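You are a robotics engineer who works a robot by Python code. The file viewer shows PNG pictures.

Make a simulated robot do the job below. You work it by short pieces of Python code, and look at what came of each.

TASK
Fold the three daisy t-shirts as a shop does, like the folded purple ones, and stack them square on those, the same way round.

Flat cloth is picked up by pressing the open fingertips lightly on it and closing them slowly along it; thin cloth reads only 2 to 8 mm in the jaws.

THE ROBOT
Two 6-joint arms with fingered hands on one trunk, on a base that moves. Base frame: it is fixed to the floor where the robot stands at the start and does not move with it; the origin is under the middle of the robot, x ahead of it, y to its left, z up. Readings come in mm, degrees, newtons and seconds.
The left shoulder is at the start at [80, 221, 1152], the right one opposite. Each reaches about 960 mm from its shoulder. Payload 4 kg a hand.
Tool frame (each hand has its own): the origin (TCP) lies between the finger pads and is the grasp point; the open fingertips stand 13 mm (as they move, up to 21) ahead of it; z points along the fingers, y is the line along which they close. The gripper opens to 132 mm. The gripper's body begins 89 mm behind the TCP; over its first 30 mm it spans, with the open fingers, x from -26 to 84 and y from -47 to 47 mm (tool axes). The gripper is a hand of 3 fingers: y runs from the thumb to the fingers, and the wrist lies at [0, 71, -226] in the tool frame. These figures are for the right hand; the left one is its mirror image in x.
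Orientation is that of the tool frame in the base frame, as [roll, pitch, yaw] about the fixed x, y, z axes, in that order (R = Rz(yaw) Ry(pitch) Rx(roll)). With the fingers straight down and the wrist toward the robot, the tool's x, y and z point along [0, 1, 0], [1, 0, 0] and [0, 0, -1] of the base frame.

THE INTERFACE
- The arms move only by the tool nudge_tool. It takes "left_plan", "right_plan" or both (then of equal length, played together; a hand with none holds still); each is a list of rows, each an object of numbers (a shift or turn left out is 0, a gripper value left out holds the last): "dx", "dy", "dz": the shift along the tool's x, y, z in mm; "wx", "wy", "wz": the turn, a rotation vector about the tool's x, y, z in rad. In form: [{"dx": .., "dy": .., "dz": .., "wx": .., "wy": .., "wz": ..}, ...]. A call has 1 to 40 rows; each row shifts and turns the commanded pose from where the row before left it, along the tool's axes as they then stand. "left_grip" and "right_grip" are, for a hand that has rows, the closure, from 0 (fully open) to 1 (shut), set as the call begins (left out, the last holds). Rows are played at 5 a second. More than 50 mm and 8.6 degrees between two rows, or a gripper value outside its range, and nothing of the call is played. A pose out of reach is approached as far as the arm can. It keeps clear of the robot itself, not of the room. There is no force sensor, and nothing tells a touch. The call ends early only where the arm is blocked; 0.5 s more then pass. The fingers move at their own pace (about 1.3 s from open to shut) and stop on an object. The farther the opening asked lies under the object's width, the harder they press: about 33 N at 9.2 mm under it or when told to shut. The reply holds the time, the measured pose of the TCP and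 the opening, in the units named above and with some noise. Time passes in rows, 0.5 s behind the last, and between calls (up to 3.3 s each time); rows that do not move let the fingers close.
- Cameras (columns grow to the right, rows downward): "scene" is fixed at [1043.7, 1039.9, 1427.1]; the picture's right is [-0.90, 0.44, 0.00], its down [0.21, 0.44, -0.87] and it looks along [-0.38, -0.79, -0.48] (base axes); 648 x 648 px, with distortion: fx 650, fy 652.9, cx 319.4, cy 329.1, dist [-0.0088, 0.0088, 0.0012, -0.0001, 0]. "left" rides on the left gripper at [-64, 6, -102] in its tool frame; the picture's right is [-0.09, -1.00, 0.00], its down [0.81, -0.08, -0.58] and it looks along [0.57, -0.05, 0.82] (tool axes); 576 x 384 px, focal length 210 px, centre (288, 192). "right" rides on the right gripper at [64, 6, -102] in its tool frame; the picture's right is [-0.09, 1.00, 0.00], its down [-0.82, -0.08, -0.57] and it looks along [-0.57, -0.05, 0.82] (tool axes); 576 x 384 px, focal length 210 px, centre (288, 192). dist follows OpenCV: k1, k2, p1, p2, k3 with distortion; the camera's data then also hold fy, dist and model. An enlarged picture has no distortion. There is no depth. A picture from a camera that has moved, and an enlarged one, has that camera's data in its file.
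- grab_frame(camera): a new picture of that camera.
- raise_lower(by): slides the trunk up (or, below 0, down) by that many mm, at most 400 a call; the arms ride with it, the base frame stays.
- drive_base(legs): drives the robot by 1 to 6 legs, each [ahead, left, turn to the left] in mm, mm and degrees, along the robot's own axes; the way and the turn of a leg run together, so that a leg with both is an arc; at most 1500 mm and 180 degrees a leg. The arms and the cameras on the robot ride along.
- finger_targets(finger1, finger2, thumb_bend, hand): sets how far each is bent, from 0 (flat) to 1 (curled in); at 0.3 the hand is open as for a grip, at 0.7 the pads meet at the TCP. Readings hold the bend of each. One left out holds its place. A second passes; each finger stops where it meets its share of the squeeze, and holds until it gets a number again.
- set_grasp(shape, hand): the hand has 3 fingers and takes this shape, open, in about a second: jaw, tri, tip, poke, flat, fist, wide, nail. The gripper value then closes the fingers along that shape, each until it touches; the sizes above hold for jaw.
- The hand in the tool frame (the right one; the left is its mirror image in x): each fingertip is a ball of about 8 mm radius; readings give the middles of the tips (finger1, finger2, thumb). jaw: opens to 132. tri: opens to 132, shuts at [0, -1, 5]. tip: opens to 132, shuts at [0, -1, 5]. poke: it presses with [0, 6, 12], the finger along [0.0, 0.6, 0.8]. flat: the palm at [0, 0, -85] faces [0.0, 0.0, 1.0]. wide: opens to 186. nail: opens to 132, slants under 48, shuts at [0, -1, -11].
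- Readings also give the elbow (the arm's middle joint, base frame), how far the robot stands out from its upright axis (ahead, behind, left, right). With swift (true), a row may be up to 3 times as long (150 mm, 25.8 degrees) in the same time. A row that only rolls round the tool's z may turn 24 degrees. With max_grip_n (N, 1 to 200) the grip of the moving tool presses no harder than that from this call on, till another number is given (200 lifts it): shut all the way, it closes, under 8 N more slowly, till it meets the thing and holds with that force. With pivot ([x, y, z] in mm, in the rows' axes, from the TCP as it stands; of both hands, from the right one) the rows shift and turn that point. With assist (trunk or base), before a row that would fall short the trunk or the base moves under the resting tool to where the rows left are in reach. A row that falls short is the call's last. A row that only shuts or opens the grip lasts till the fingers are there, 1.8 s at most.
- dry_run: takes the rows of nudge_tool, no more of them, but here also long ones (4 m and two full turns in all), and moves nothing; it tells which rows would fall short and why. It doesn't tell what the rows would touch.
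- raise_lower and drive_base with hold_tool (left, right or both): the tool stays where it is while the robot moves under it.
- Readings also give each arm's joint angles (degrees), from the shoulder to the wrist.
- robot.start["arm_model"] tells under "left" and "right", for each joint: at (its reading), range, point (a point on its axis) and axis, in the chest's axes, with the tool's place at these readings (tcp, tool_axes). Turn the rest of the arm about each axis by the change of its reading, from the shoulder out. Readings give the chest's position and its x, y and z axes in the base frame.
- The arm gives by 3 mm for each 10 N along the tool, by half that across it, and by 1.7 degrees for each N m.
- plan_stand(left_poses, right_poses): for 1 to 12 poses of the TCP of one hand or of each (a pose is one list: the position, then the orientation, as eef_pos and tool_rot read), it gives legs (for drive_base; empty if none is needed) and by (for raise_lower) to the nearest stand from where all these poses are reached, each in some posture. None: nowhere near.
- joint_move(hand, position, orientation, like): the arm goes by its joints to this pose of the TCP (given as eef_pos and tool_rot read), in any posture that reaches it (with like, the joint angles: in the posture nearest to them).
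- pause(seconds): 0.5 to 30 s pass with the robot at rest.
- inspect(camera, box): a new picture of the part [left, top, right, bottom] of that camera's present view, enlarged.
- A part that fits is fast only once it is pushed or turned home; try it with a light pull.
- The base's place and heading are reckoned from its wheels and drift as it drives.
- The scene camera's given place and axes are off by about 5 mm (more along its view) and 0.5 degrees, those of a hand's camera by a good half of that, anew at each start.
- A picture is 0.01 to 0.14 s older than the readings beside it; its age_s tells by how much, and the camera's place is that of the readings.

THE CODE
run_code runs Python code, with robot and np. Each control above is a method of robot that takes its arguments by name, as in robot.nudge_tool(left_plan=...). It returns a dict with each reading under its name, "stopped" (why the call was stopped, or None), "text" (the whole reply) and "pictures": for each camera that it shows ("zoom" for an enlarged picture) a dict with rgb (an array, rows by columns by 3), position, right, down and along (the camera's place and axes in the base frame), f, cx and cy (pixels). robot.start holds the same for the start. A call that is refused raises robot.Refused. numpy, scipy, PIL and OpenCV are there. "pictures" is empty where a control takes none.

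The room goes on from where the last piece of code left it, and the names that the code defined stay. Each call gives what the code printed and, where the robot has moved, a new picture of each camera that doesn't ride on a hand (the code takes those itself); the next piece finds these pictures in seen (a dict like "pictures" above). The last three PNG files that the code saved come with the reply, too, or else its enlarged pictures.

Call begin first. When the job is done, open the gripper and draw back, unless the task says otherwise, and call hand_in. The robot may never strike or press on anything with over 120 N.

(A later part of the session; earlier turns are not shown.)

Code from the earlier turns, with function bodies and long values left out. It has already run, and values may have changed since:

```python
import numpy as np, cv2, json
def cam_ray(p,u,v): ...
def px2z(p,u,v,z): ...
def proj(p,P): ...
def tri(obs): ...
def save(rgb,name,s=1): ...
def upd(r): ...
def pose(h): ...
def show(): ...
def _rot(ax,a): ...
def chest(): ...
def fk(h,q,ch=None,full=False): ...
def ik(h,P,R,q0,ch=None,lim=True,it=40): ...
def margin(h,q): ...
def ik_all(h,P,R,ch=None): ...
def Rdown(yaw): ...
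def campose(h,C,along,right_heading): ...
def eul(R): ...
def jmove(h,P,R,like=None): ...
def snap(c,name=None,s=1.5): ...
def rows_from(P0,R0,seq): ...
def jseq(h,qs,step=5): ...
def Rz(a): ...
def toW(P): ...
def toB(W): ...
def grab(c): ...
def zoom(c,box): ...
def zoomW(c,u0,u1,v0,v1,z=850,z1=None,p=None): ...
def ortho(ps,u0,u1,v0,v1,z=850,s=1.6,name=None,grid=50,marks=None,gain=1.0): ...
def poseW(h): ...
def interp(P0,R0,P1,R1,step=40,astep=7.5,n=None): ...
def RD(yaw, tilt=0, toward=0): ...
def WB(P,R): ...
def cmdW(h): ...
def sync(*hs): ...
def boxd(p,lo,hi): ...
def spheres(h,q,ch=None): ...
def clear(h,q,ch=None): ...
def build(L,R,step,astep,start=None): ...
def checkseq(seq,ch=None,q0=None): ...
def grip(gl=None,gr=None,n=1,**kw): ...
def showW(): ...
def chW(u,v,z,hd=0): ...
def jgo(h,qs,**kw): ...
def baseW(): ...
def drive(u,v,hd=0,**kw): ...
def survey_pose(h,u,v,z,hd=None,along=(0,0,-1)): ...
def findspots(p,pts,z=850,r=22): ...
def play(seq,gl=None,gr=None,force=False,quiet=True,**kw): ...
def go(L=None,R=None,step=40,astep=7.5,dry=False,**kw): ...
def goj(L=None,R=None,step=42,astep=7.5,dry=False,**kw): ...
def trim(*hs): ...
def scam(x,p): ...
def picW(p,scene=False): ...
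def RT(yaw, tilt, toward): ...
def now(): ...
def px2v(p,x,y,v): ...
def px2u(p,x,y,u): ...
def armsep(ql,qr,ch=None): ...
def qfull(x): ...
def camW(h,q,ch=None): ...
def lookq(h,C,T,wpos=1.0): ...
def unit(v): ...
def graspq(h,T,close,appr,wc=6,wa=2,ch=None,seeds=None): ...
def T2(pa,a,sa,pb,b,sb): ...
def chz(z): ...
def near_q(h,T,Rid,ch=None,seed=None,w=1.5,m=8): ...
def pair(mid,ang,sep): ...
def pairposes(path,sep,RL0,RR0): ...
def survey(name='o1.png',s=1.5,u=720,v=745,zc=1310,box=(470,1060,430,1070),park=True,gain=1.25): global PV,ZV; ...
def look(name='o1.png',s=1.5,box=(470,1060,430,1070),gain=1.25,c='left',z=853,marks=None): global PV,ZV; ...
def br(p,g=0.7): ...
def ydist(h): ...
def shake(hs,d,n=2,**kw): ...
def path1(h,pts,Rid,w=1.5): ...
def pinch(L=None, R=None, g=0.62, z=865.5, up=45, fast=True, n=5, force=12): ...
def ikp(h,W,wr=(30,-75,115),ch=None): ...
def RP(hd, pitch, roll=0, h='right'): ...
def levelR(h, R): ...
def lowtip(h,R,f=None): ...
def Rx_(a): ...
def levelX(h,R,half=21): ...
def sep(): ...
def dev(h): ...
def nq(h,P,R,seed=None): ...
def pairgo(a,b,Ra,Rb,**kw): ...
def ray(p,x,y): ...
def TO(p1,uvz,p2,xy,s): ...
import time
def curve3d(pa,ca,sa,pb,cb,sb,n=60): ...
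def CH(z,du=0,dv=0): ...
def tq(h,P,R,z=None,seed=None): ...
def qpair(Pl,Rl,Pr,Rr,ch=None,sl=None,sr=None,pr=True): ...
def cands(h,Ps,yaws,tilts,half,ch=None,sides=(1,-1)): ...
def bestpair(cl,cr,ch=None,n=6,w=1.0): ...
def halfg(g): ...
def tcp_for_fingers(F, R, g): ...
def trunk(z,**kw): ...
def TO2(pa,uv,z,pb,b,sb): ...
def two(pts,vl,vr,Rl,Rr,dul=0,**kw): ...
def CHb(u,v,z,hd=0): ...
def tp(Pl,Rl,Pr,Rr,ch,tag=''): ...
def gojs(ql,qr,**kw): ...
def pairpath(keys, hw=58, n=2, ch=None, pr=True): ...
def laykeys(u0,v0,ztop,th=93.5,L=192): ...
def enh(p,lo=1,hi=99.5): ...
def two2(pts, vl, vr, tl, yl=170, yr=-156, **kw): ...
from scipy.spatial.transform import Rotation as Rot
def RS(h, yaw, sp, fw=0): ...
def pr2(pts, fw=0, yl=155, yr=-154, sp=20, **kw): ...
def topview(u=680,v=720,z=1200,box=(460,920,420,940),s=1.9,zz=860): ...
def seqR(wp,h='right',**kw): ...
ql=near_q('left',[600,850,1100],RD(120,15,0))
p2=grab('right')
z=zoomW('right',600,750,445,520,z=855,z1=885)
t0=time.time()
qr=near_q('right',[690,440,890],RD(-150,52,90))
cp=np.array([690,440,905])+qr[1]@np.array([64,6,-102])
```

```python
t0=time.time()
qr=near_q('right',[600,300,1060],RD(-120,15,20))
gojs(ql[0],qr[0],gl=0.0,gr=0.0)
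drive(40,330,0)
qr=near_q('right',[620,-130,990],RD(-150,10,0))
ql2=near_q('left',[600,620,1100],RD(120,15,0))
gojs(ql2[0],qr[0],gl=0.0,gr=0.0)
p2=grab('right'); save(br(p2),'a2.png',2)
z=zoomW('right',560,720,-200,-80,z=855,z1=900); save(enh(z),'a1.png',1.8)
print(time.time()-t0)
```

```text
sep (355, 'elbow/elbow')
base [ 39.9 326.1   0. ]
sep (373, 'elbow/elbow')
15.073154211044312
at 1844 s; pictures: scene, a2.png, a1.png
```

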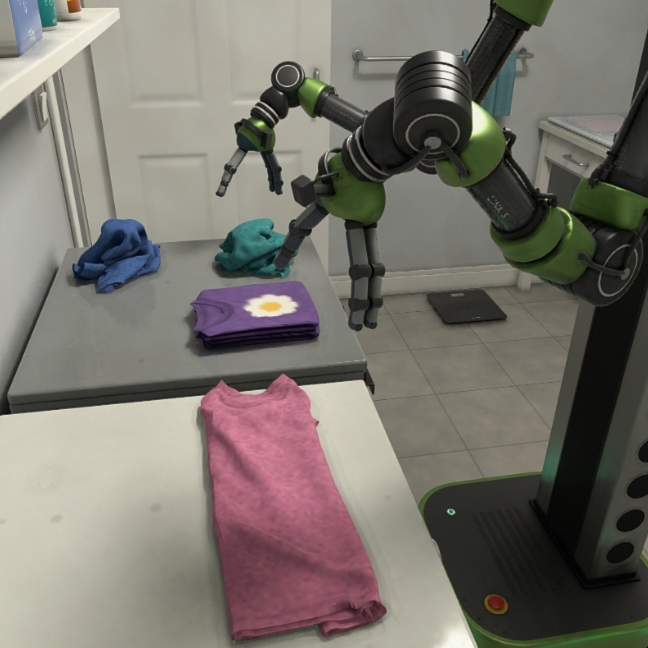

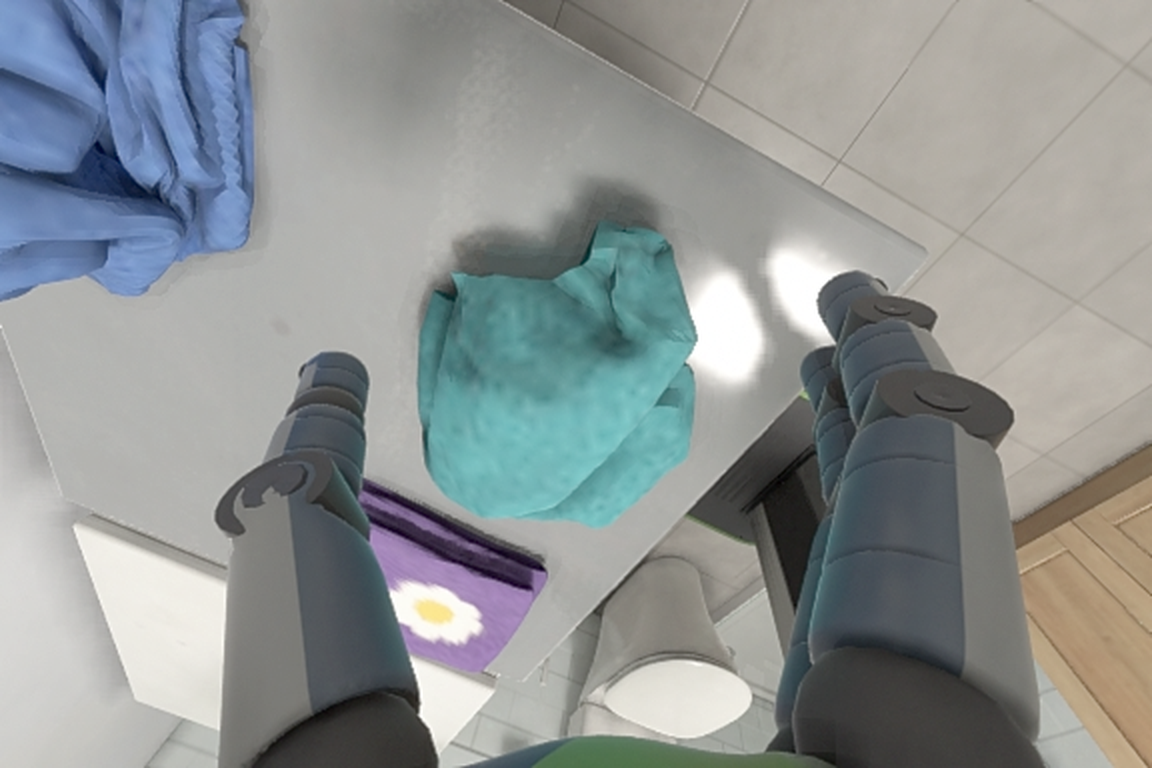

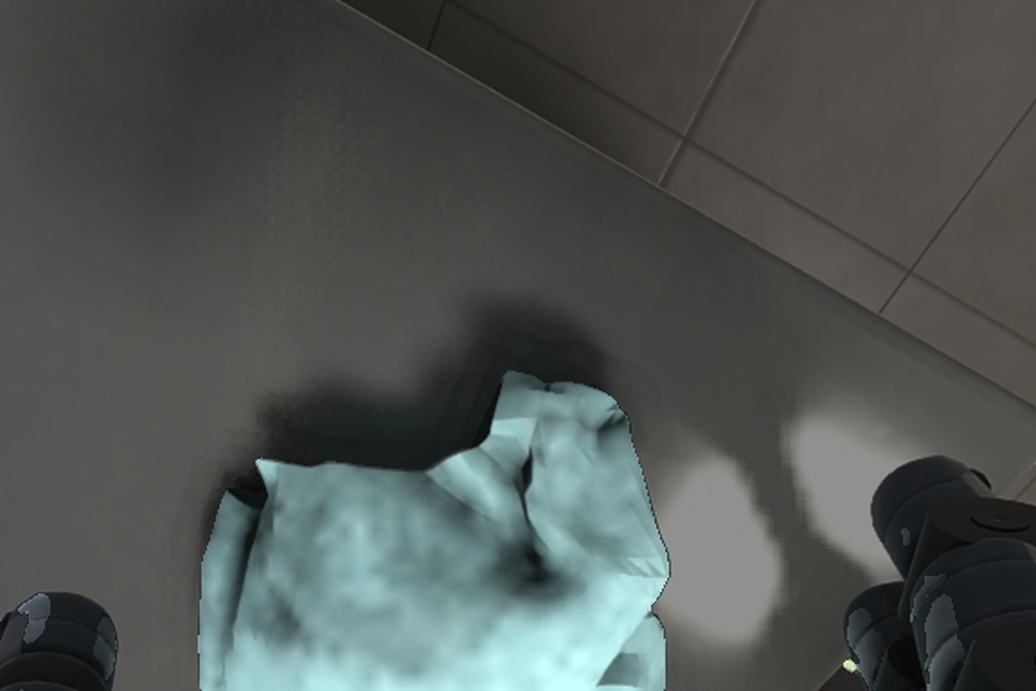

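```python
t0=time.time()
print(np.round(px2z(p2,640/2,265/2,900)),np.round(px2z(p2,455/2,275/2,890)),np.round(px2z(p2,604/2,225/2,900)))
P=px2z(p2,640/2,270/2,900)
pinch(R=(P[0],P[1],RD(-150),893),g=0.7,up=45,force=20)
seqR([([P[0]+10,P[1]+10,1000],RD(-140,5,0)),([P[0]+20,P[1]+40,1090],RD(-130,10,0))])
print(ydist('right'))
p2=grab('right'); save(br(p2),'a2.png',2)
z=zoomW('scene',540,760,-180,50,z=850,z1=1100); save(br(z),'a3.png',1.4)
print(time.time()-t0)
```

```text
[ 610. -142.  900.] [691. -91. 890.] [ 633. -150.  900.]
right [ 609.1 -139.4  892.3] [16.  18.4] 0.1
True {'right': {'n': 6, 'err': 0.0, 'margin': (12, 5), 'clear': (113, 'fing/tops'), 'q': [31, 26, 0, 100, 46, -103, 117]}}
[12.4 14.1]
56.67917990684509
at 1851 s; pictures: scene, a2.png, a3.png
```

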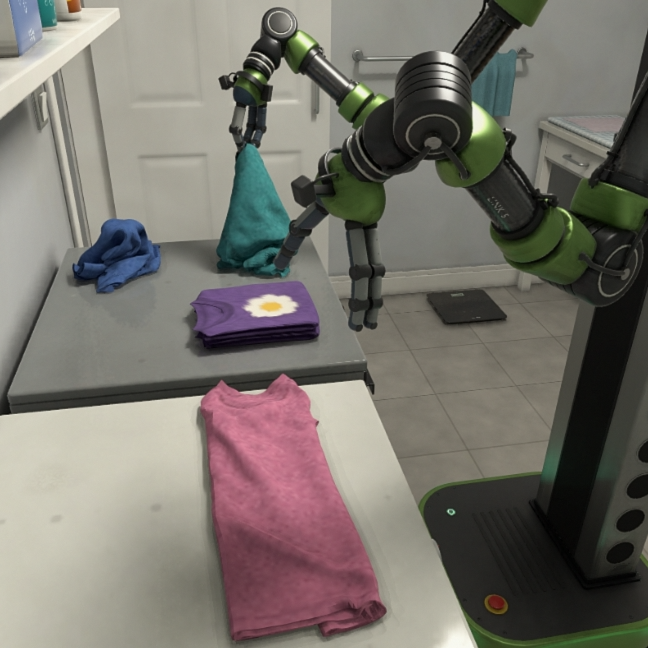

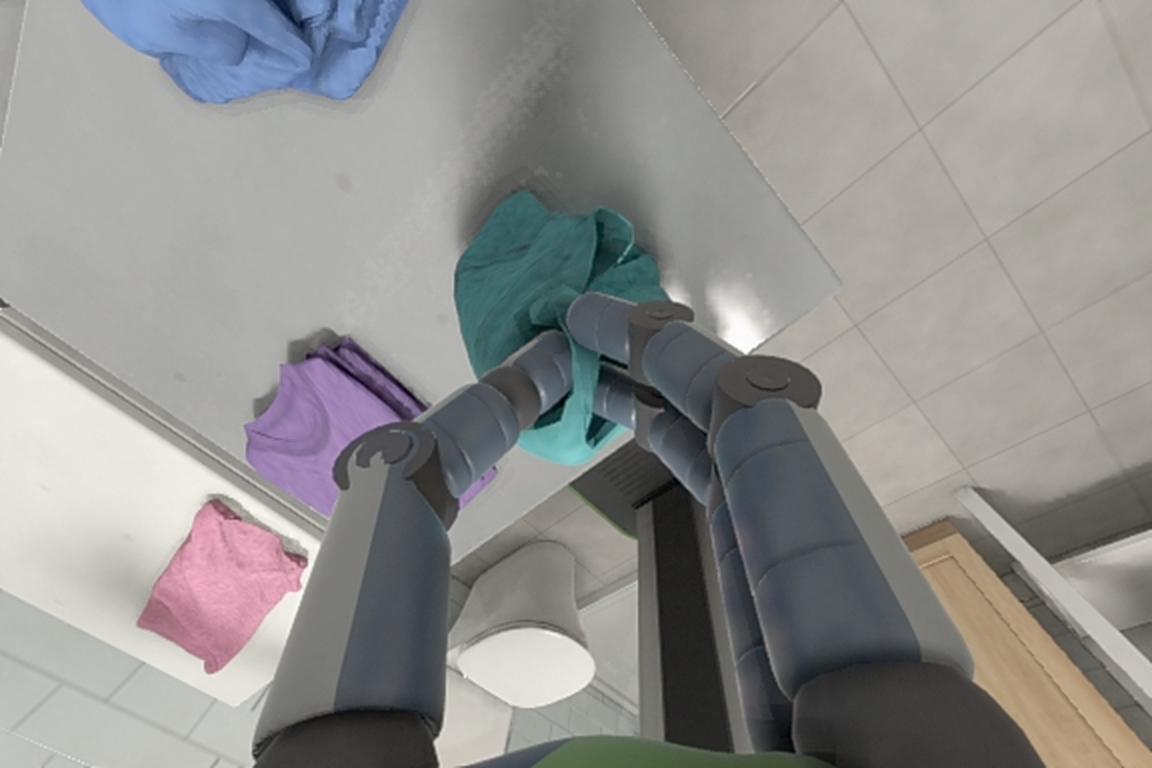

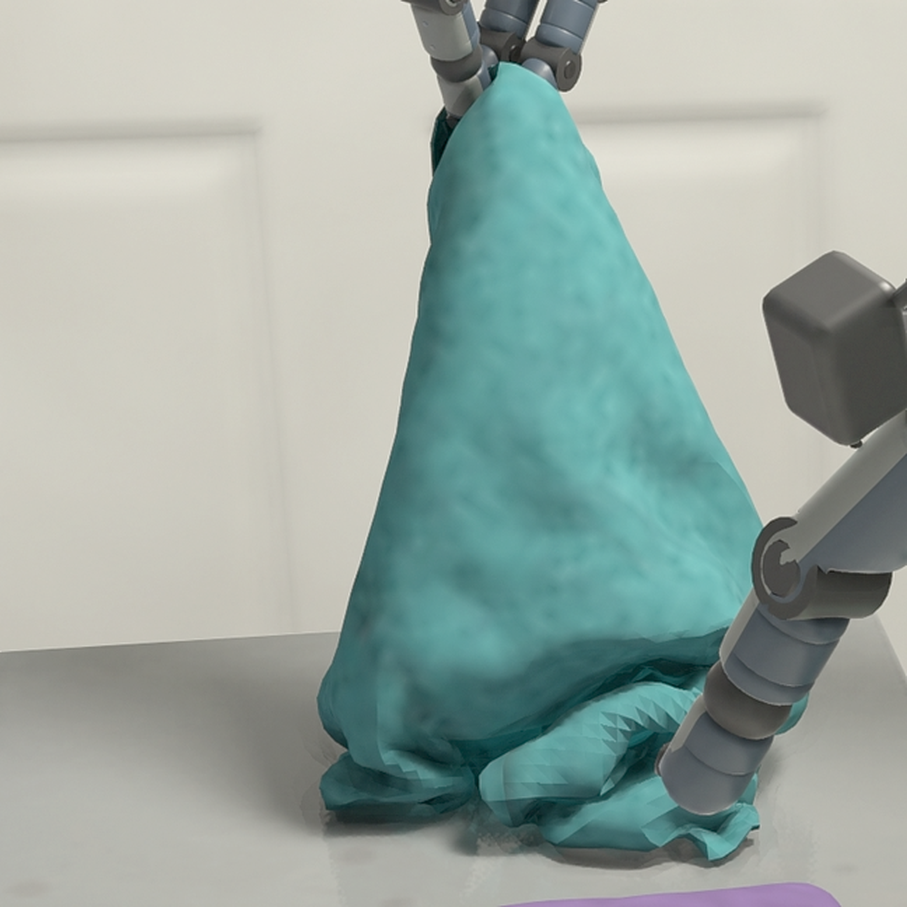

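```python
t0=time.time()
seqR([([650,-30,1060],RD(-130,10,60)),([670,30,1000],RD(-130,20,70)),([690,80,935],RD(-130,30,70))])
grip(gr=0.5,n=3)
seqR([([690,85,1000],RD(-130,20,70)),([640,20,1060],RD(-100,25,0))],gr=0.0)
p2=grab('right'); save(br(p2),'a2.png',2)
z=zoomW('right',580,760,-80,110,z=880,z1=930); save(enh(z),'a1.png',1.8)
z=zoomW('scene',560,760,-80,110,z=850,z1=940); save(br(z),'a3.png',1.4)
print(time.time()-t0)
```

```text
True {'right': {'n': 8, 'err': 0.0, 'margin': (13, 0), 'clear': (91, 'fing/tops'), 'q': [19, 22, 0, 71, 67, -78, 108]}}
True {'right': {'n': 8, 'err': 0.1, 'margin': (13, 7), 'clear': (129, 'fing/tops'), 'q': [20, 15, 0, 108, 49, -102, 91]}}
61.24126219749451
at 1857 s; pictures: scene, a2.png, a1.png, a3.png
```

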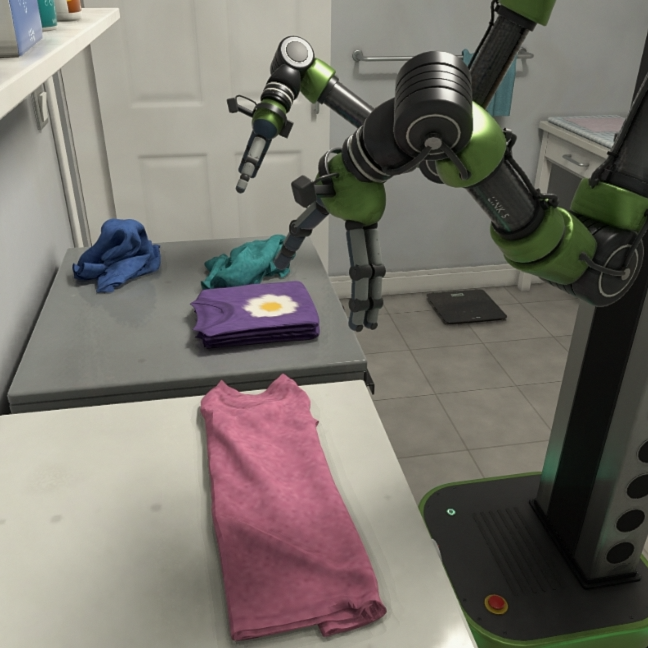

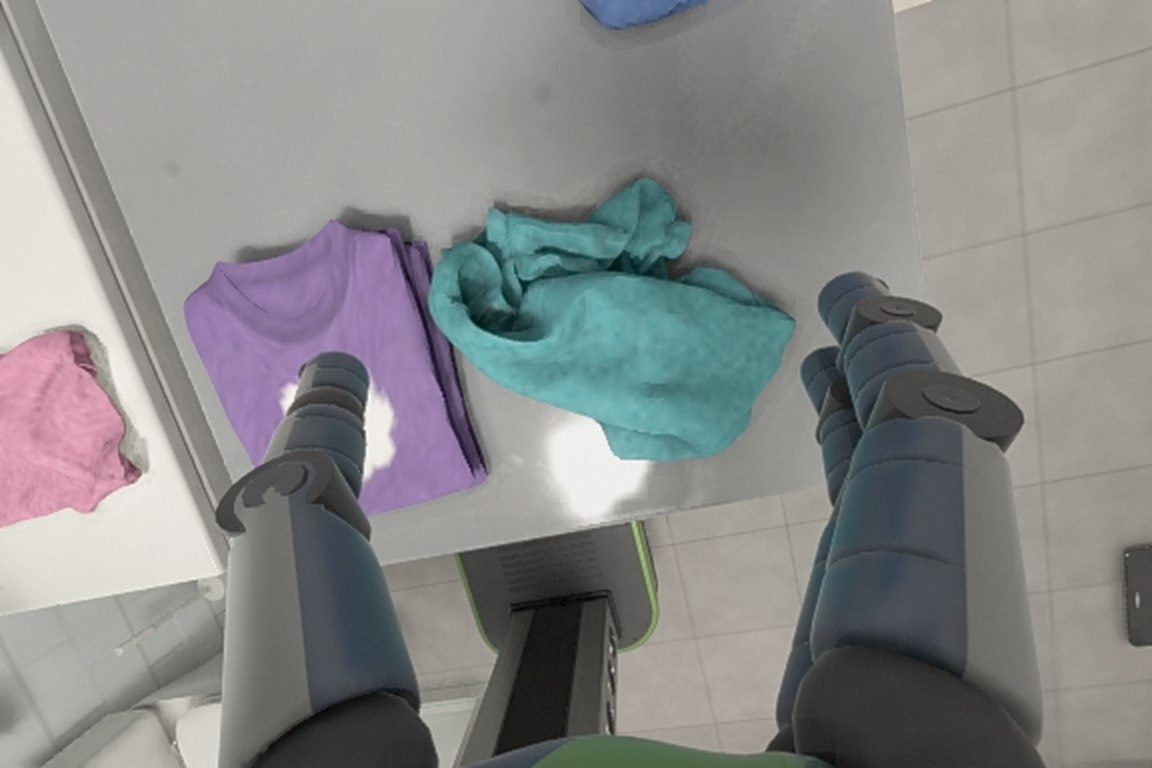

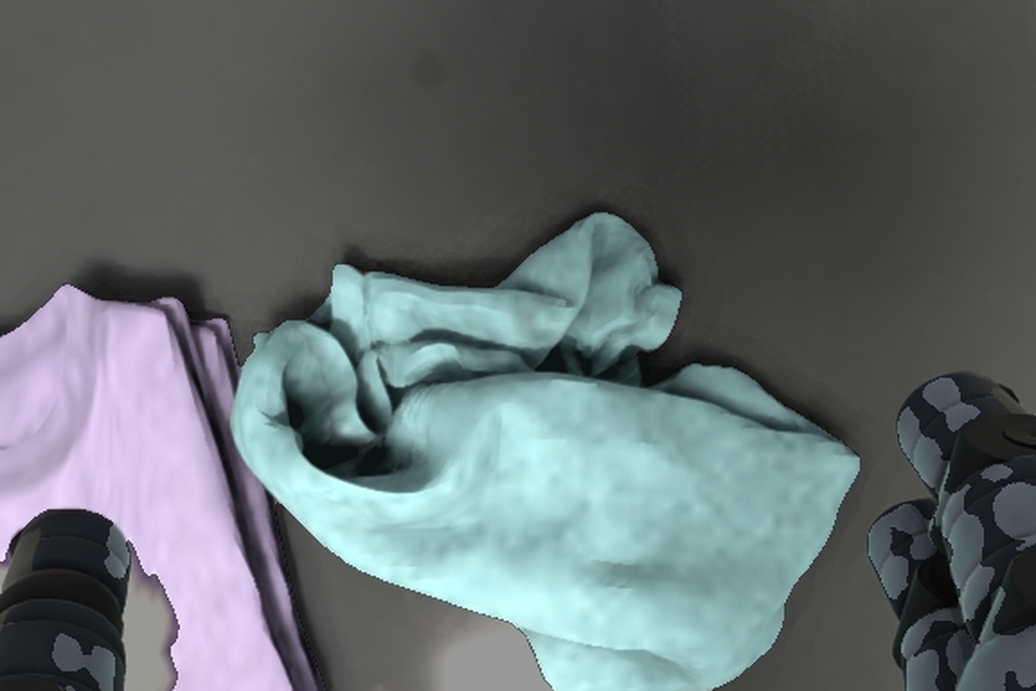

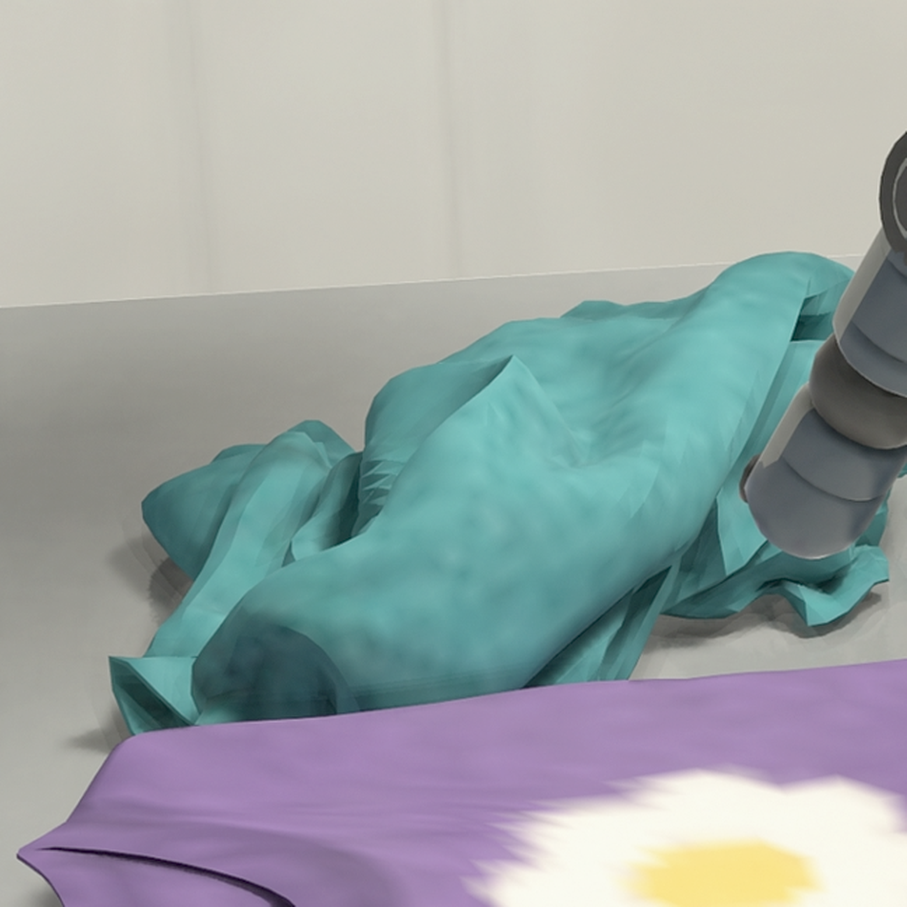

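```python
import os,glob
for f in sorted(glob.glob('*.png'),key=os.path.getmtime): print(f,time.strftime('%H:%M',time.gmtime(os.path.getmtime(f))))
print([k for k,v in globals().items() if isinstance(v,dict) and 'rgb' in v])
```

```text
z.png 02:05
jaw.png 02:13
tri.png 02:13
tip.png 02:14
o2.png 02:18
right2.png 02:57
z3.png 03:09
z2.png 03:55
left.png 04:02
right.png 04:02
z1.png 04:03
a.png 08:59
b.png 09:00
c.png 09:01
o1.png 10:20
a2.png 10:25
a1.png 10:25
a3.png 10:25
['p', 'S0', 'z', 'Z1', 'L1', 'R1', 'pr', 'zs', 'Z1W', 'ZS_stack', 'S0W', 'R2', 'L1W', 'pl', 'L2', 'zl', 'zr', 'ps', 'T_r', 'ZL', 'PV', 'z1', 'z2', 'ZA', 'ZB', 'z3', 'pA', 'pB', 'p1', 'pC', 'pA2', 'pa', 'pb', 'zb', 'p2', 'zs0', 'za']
at 1857 s; pictures: none, as the robot has not moved
```

```python
from PIL import Image, ImageDraw
names=['Z1','L1','R1','pr','R2','pl','L2','zr','ps','T_r','ZL','z1','z2','ZA','ZB','z3','pA','pB','p1','pC','pA2','pa','pb','zb','zs0','za']
files=['o2.png','right2.png','z3.png','z2.png','left.png','right.png','z1.png','a.png','b.png','c.png']
ims=[(n,Image.fromarray(np.asarray(globals()[n]['rgb']).astype('uint8'))) for n in names]+[(f,Image.open(f).convert('RGB')) for f in files]
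W,H=320,230
for s in range(2):
    sub=ims[s*18:(s+1)*18]
    sheet=Image.new('RGB',(W*5,H*4),'white'); d=ImageDraw.Draw(sheet)
    for i,(n,im) in enumerate(sub):
        im=im.copy(); im.thumbnail((W,H)); sheet.paste(im,((i%5)*W,(i//5)*H)); d.text(((i%5)*W+3,(i//5)*H+3),n,fill='red')
    sheet.save(f'sheet{s}.png')
```

```text
at 1857 s; pictures: sheet0.png, sheet1.png
```

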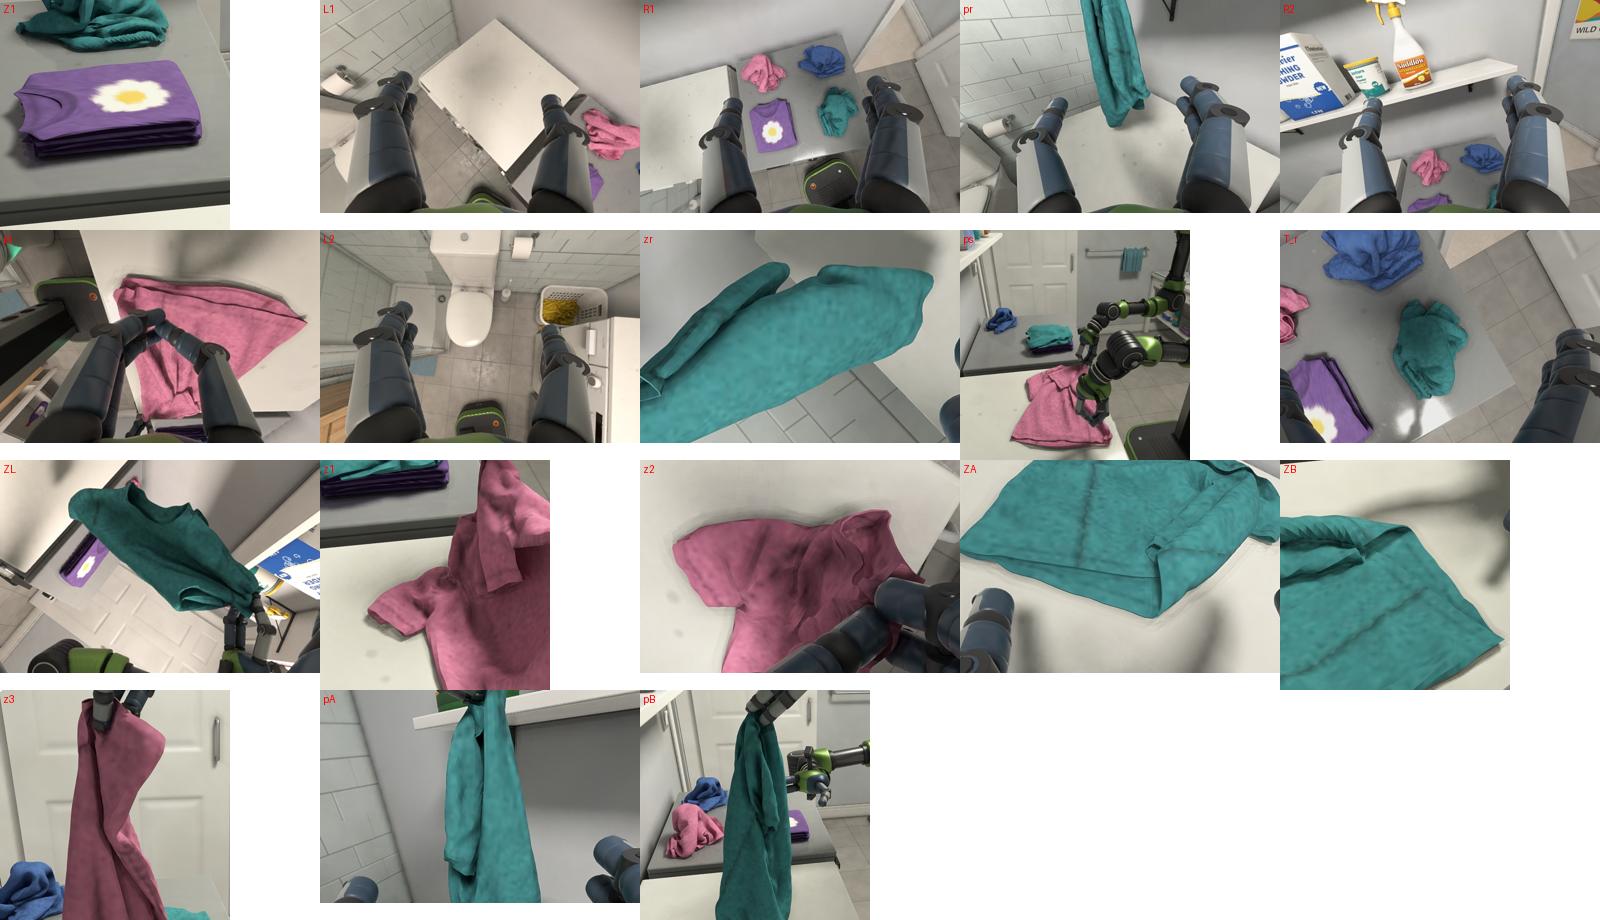

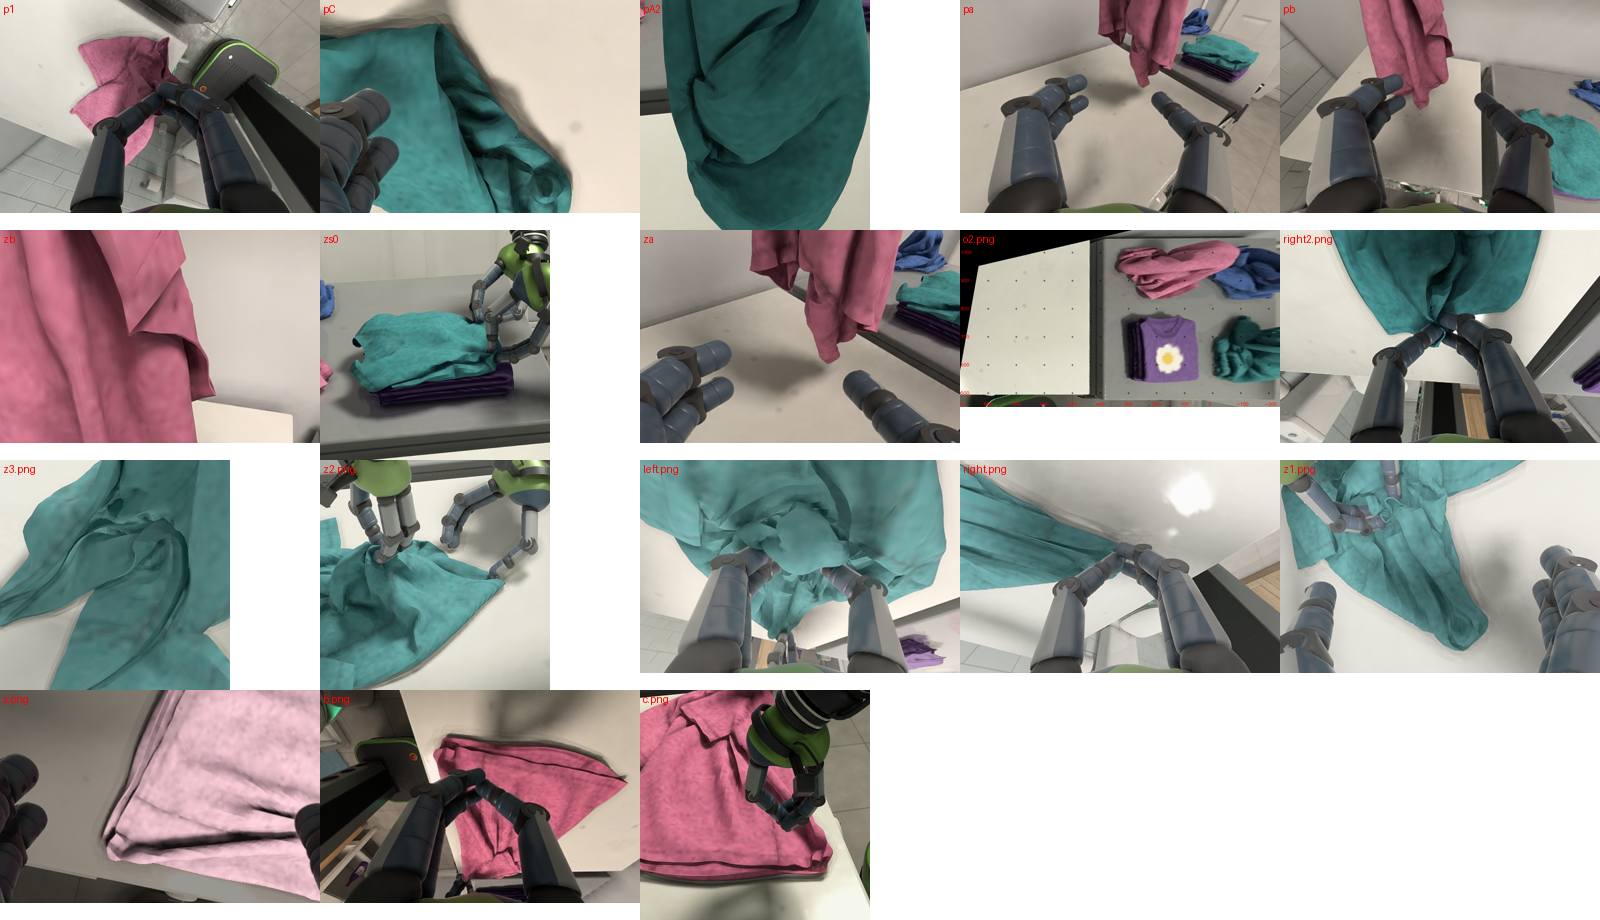

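```python
t0=time.time()
qr=near_q('right',[600,100,1080],RD(-120,15,20))
gojs(ql2[0],qr[0],gl=0.78,gr=0.5)
drive(30,560,0)
qr=near_q('right',[690,395,935],RD(-152,38,90))
ql=near_q('left',[675,505,930],RS('left',150,18))
print(ql[3],qr[3],armsep(ql[0],qr[0]),clear('right',qr[0]))
gojs(ql[0],qr[0],gl=0.78,gr=0.5)
p2=grab('right'); save(br(p2),'a2.png',2)
p=grab('left'); o=ortho([p],600,760,430,580,z=872,s=4,name='a1.png')
print(time.time()-t0)
```

```text
sep (366, 'elbow/elbow')
base [ 30.7 557.5  -0.1]
4.007474090668811 0.26557555591401155 (79, 'thumb/thumb') (94, 'fing/tops')
sep (79, 'thumb/thumb')
15.474697828292847
at 1864 s; pictures: scene, a2.png, a1.png
```

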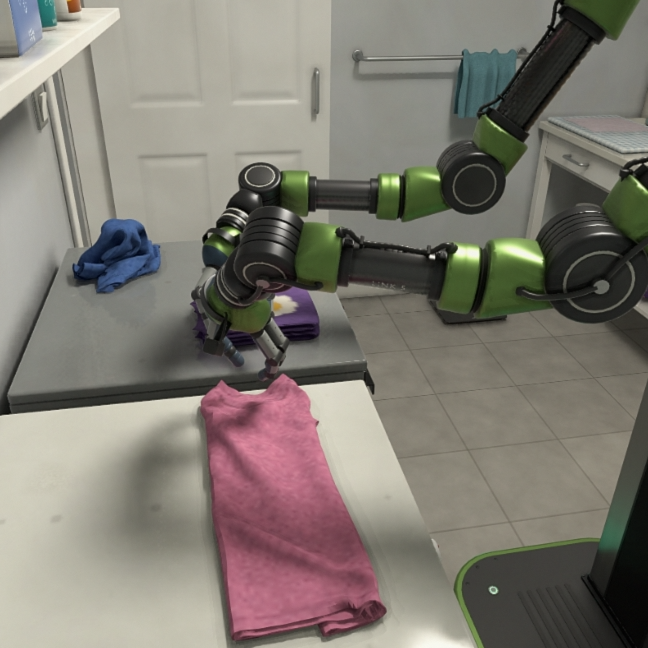

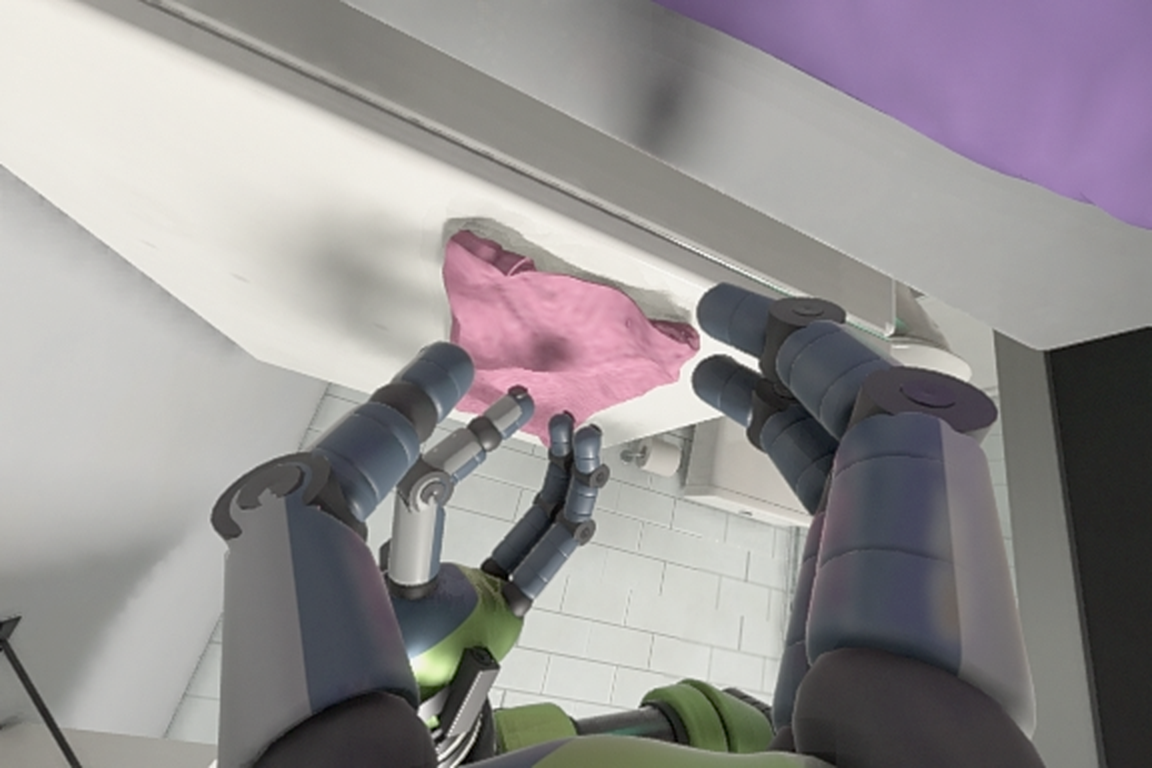

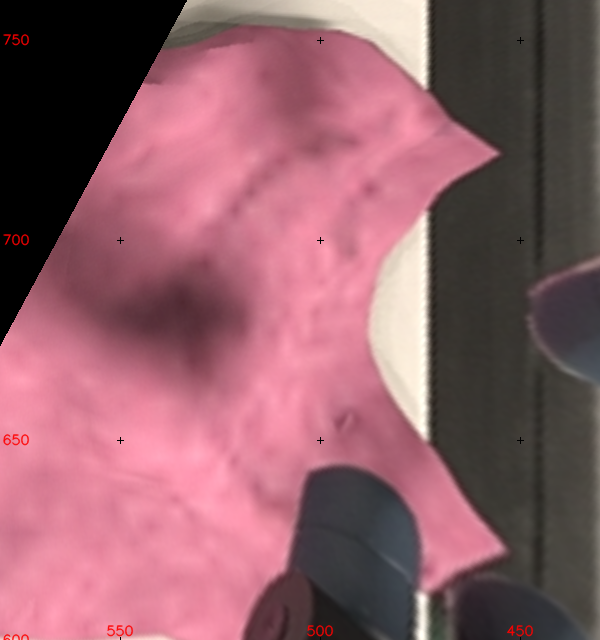

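```python
t0=time.time()
RLn,on=levelX('left',RS('left',148,16),20)
pinch(L=(675,504,RLn,866.5),g=0.78,up=30,force=14)
go(L=[([675,520,935],RLn)])
print(ydist('left'))
p2=grab('right'); save(br(p2),'a2.png',2)
z=zoomW('right',610,740,470,560,z=855,z1=935); save(br(z,0.55),'a1.png',1.8)
print(time.time()-t0)
```

```text
left [675.2 502.2 869.6] [26.4 13.9] 0.1
[14.5 10.8]
181.11255860328674
at 1872 s; pictures: scene, a2.png, a1.png
```

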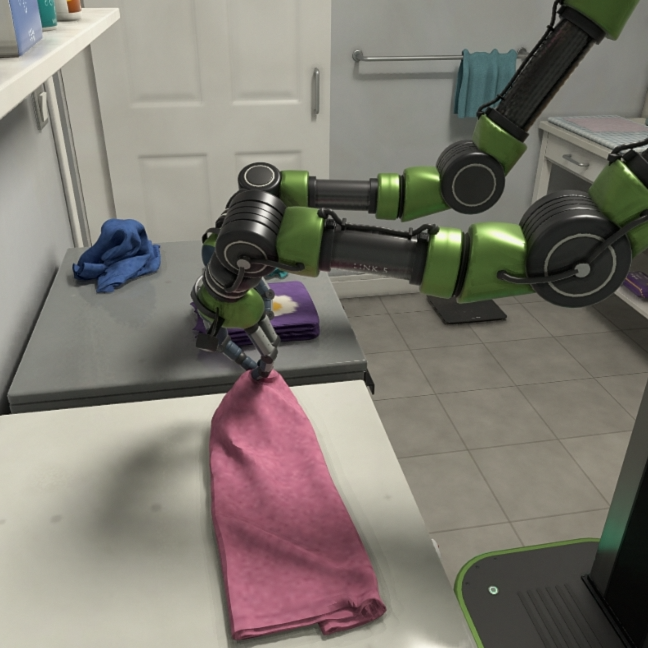

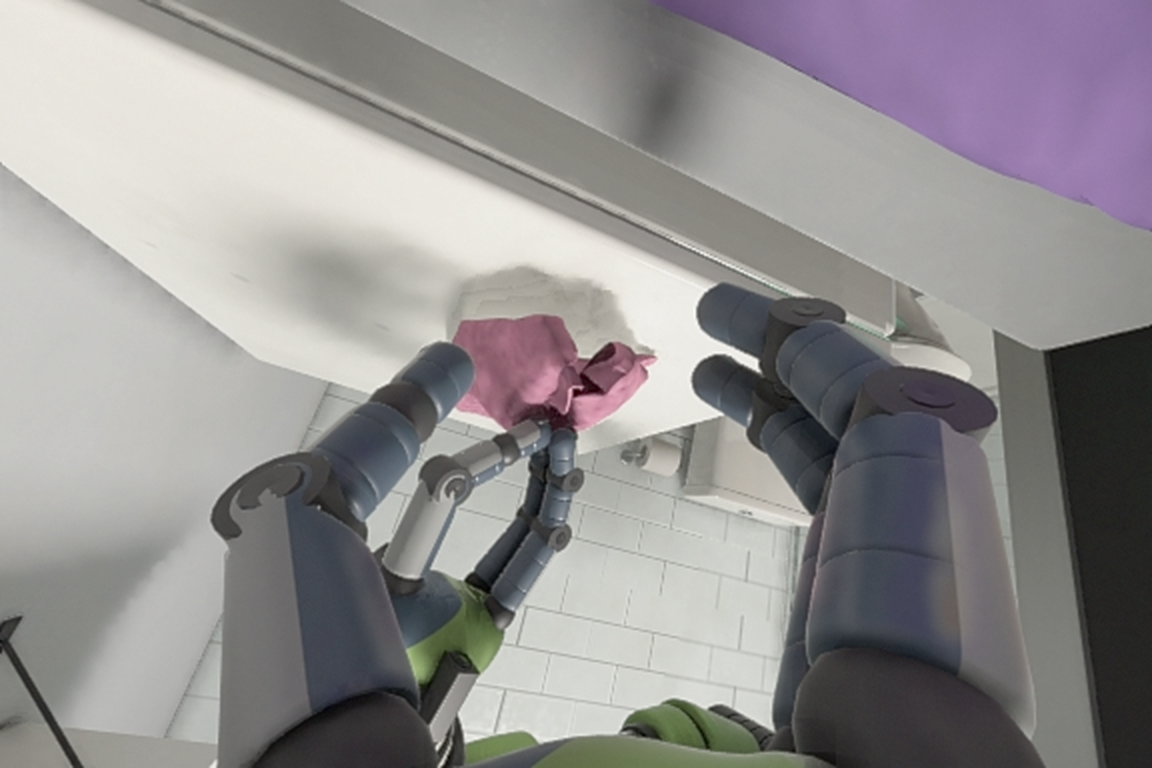

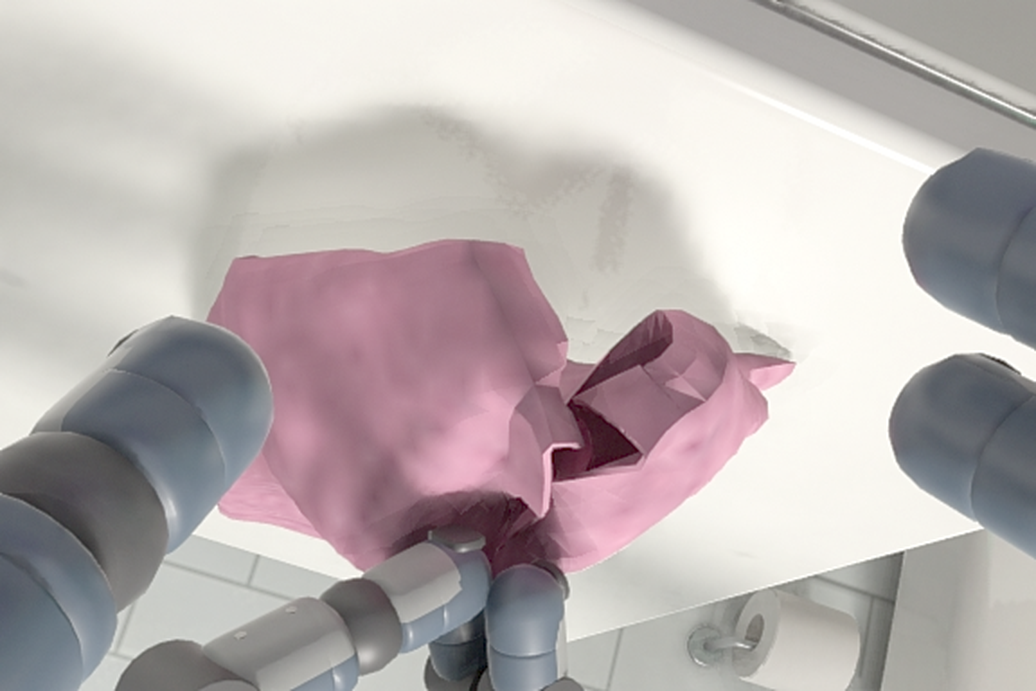

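```python
t0=time.time()
go(L=[([675,506,900],RLn),([675,500,876],RLn)],step=25)
grip(gl=0.68,n=3)
go(L=[([675,505,940],RLn)])
topview(box=(520,860,420,940),s=2.0,zz=868)
print(time.time()-t0)
```

```text
sep (73, 'thumb/thumb')
245.72678208351135
at 1883 s; pictures: scene, o1.png
```

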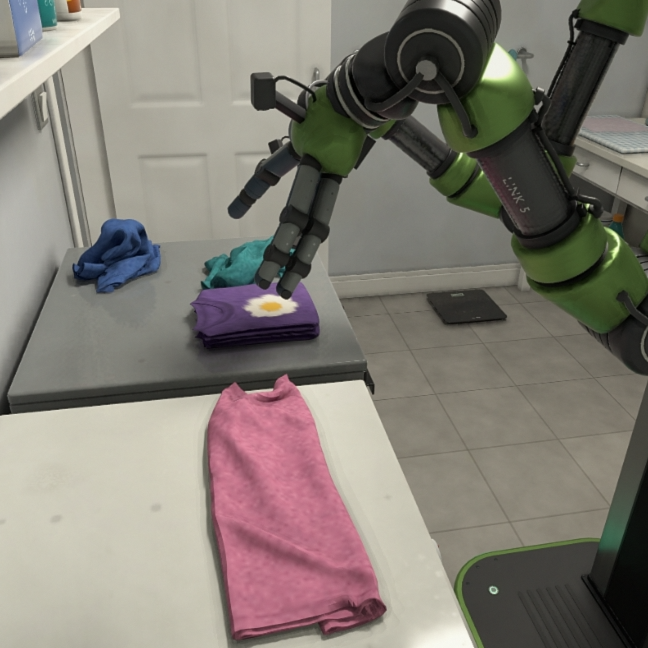

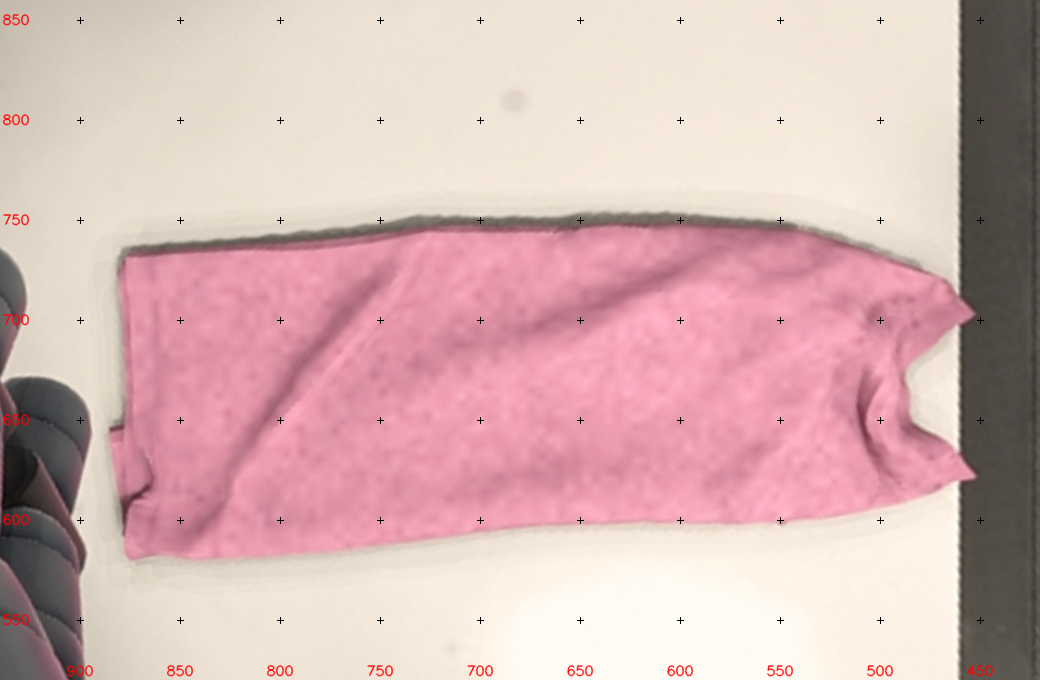

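```python
def RC(h,th,fw,sp,dy=0):
    # closing across the strip whose axis (hem->collar) points at th; fw: lean toward collar; sp: wrist outward
    s=1 if h=='left' else -1
    R=RD(s*(90+dy))
    R=Rot.from_euler('x',-s*sp,degrees=True).as_matrix()@R
    R=Rot.from_euler('y',-fw,degrees=True).as_matrix()@R
    return Rot.from_euler('z',th,degrees=True).as_matrix()@R
print(np.round(RC('left',0,0,20)[:,2],2),np.round(RC('left',0,30,0)[:,2],2))
def PP(c,th,hw):
    n=np.array([-np.sin(np.radians(th)),np.cos(np.radians(th)),0]); c=np.array(c,float)
    return c+hw*n,c-hw*n
for b in [(60,560,1420)]:
    ch=CHb(*b)
    for th,c in [(-35,(807,611,872)),(-20,(820,600,872)),(0,(850,570,872))]:
        for fw,sp in [(15,15),(25,22)]:
            a,b_=PP(c,th,50); tp(a,RC('left',th,fw,sp),b_,RC('right',th,fw,sp),ch,tag=f'th{th} fw{fw} sp{sp}')
for tz,c,fw in [(1570,(735,238,1270),60),(1570,(640,238,1180),50),(1500,(555,238,1090),45),(1500,(620,238,1050),35),(1450,(700,238,925),20)]:
    ch=CHb(30,238,tz); a,b_=PP(c,0,56); tp(a,RC('left',0,fw,20),b_,RC('right',0,fw,20),ch,tag=f'{c}')
```

```text
[ 0.  -0.3 -0.9] [ 0.5  0.  -0.9]
th-35 fw15 sp15 L [ -2  52  18  49 -72  38] e0 a25 (51, 'thumb/tops') R [-16  28  62  36 -43 117] e0 a0 (42, 'fing/tops') (-17, 'thumb/thumb')
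th-35 fw25 sp22 L [  0  51  18  55 -73  30] e0 a27 (45, 'fing/tops') R [-17  22  67  43 -34 103] e0 a1 (33, 'fing/tops') (-8, 'thumb/thumb')
th-20 fw15 sp15 L [ -2  52  18  55 -68  47] e0 a17 (47, 'fing/tops') R [-11  35  49  51 -53  93] e0 a0 (42, 'fing/tops') (-13, 'thumb/thumb')
th-20 fw25 sp22 L [  0  50  18  62 -70  37] e0 a17 (40, 'fing/tops') R [-10  29  56  60 -49  79] e0 a1 (33, 'fing/tops') (0, 'thumb/thumb')
th0 fw15 sp15 L [ -5  52  18  61 -57  59] e0 a10 (43, 'fing/tops') R [ -7  51  18  62 -55  59] e0 a11 (42, 'fing/tops') (-12, 'thumb/thumb')
th0 fw25 sp22 L [ -3  50  18  70 -60  46] e0 a8 (35, 'fing/tops') R [ -5  50  18  70 -58  46] e0 a8 (35, 'fing/tops') (3, 'thumb/thumb')
(735, 238, 1270) L [ -3  18 103  61 -73  66] e0 a1 (94, 'tip/shelf') R [ -3  18 103  61 -74  66] e0 a1 (94, 'tip/shelf') (23, 'thumb/thumb')
(640, 238, 1180) L [ -4   4 110  60 -74  69] e0 a1 (196, 'cam/shelf') R [ -3   4 110  60 -75  69] e0 a1 (196, 'cam/shelf') (23, 'thumb/thumb')
(555, 238, 1090) L [ -5  -8 121  59 -76  74] e0 a1 (245, 'fing/tops') R [ -4  -8 121  59 -76  73] e0 a1 (245, 'fing/tops') (23, 'thumb/thumb')
(620, 238, 1050) L [ -4   5 104  59 -79  78] e0 a1 (209, 'fing/tops') R [ -3   5 104  59 -80  78] e0 a1 (209, 'fing/tops') (23, 'thumb/thumb')
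(700, 238, 925) L [ -3  24  70  60 -79  77] e0 a1 (89, 'fing/tops') R [ -2  24  70  60 -80  77] e0 a1 (89, 'fing/tops') (23, 'thumb/thumb')
at 1883 s; pictures: none, as the robot has not moved
```

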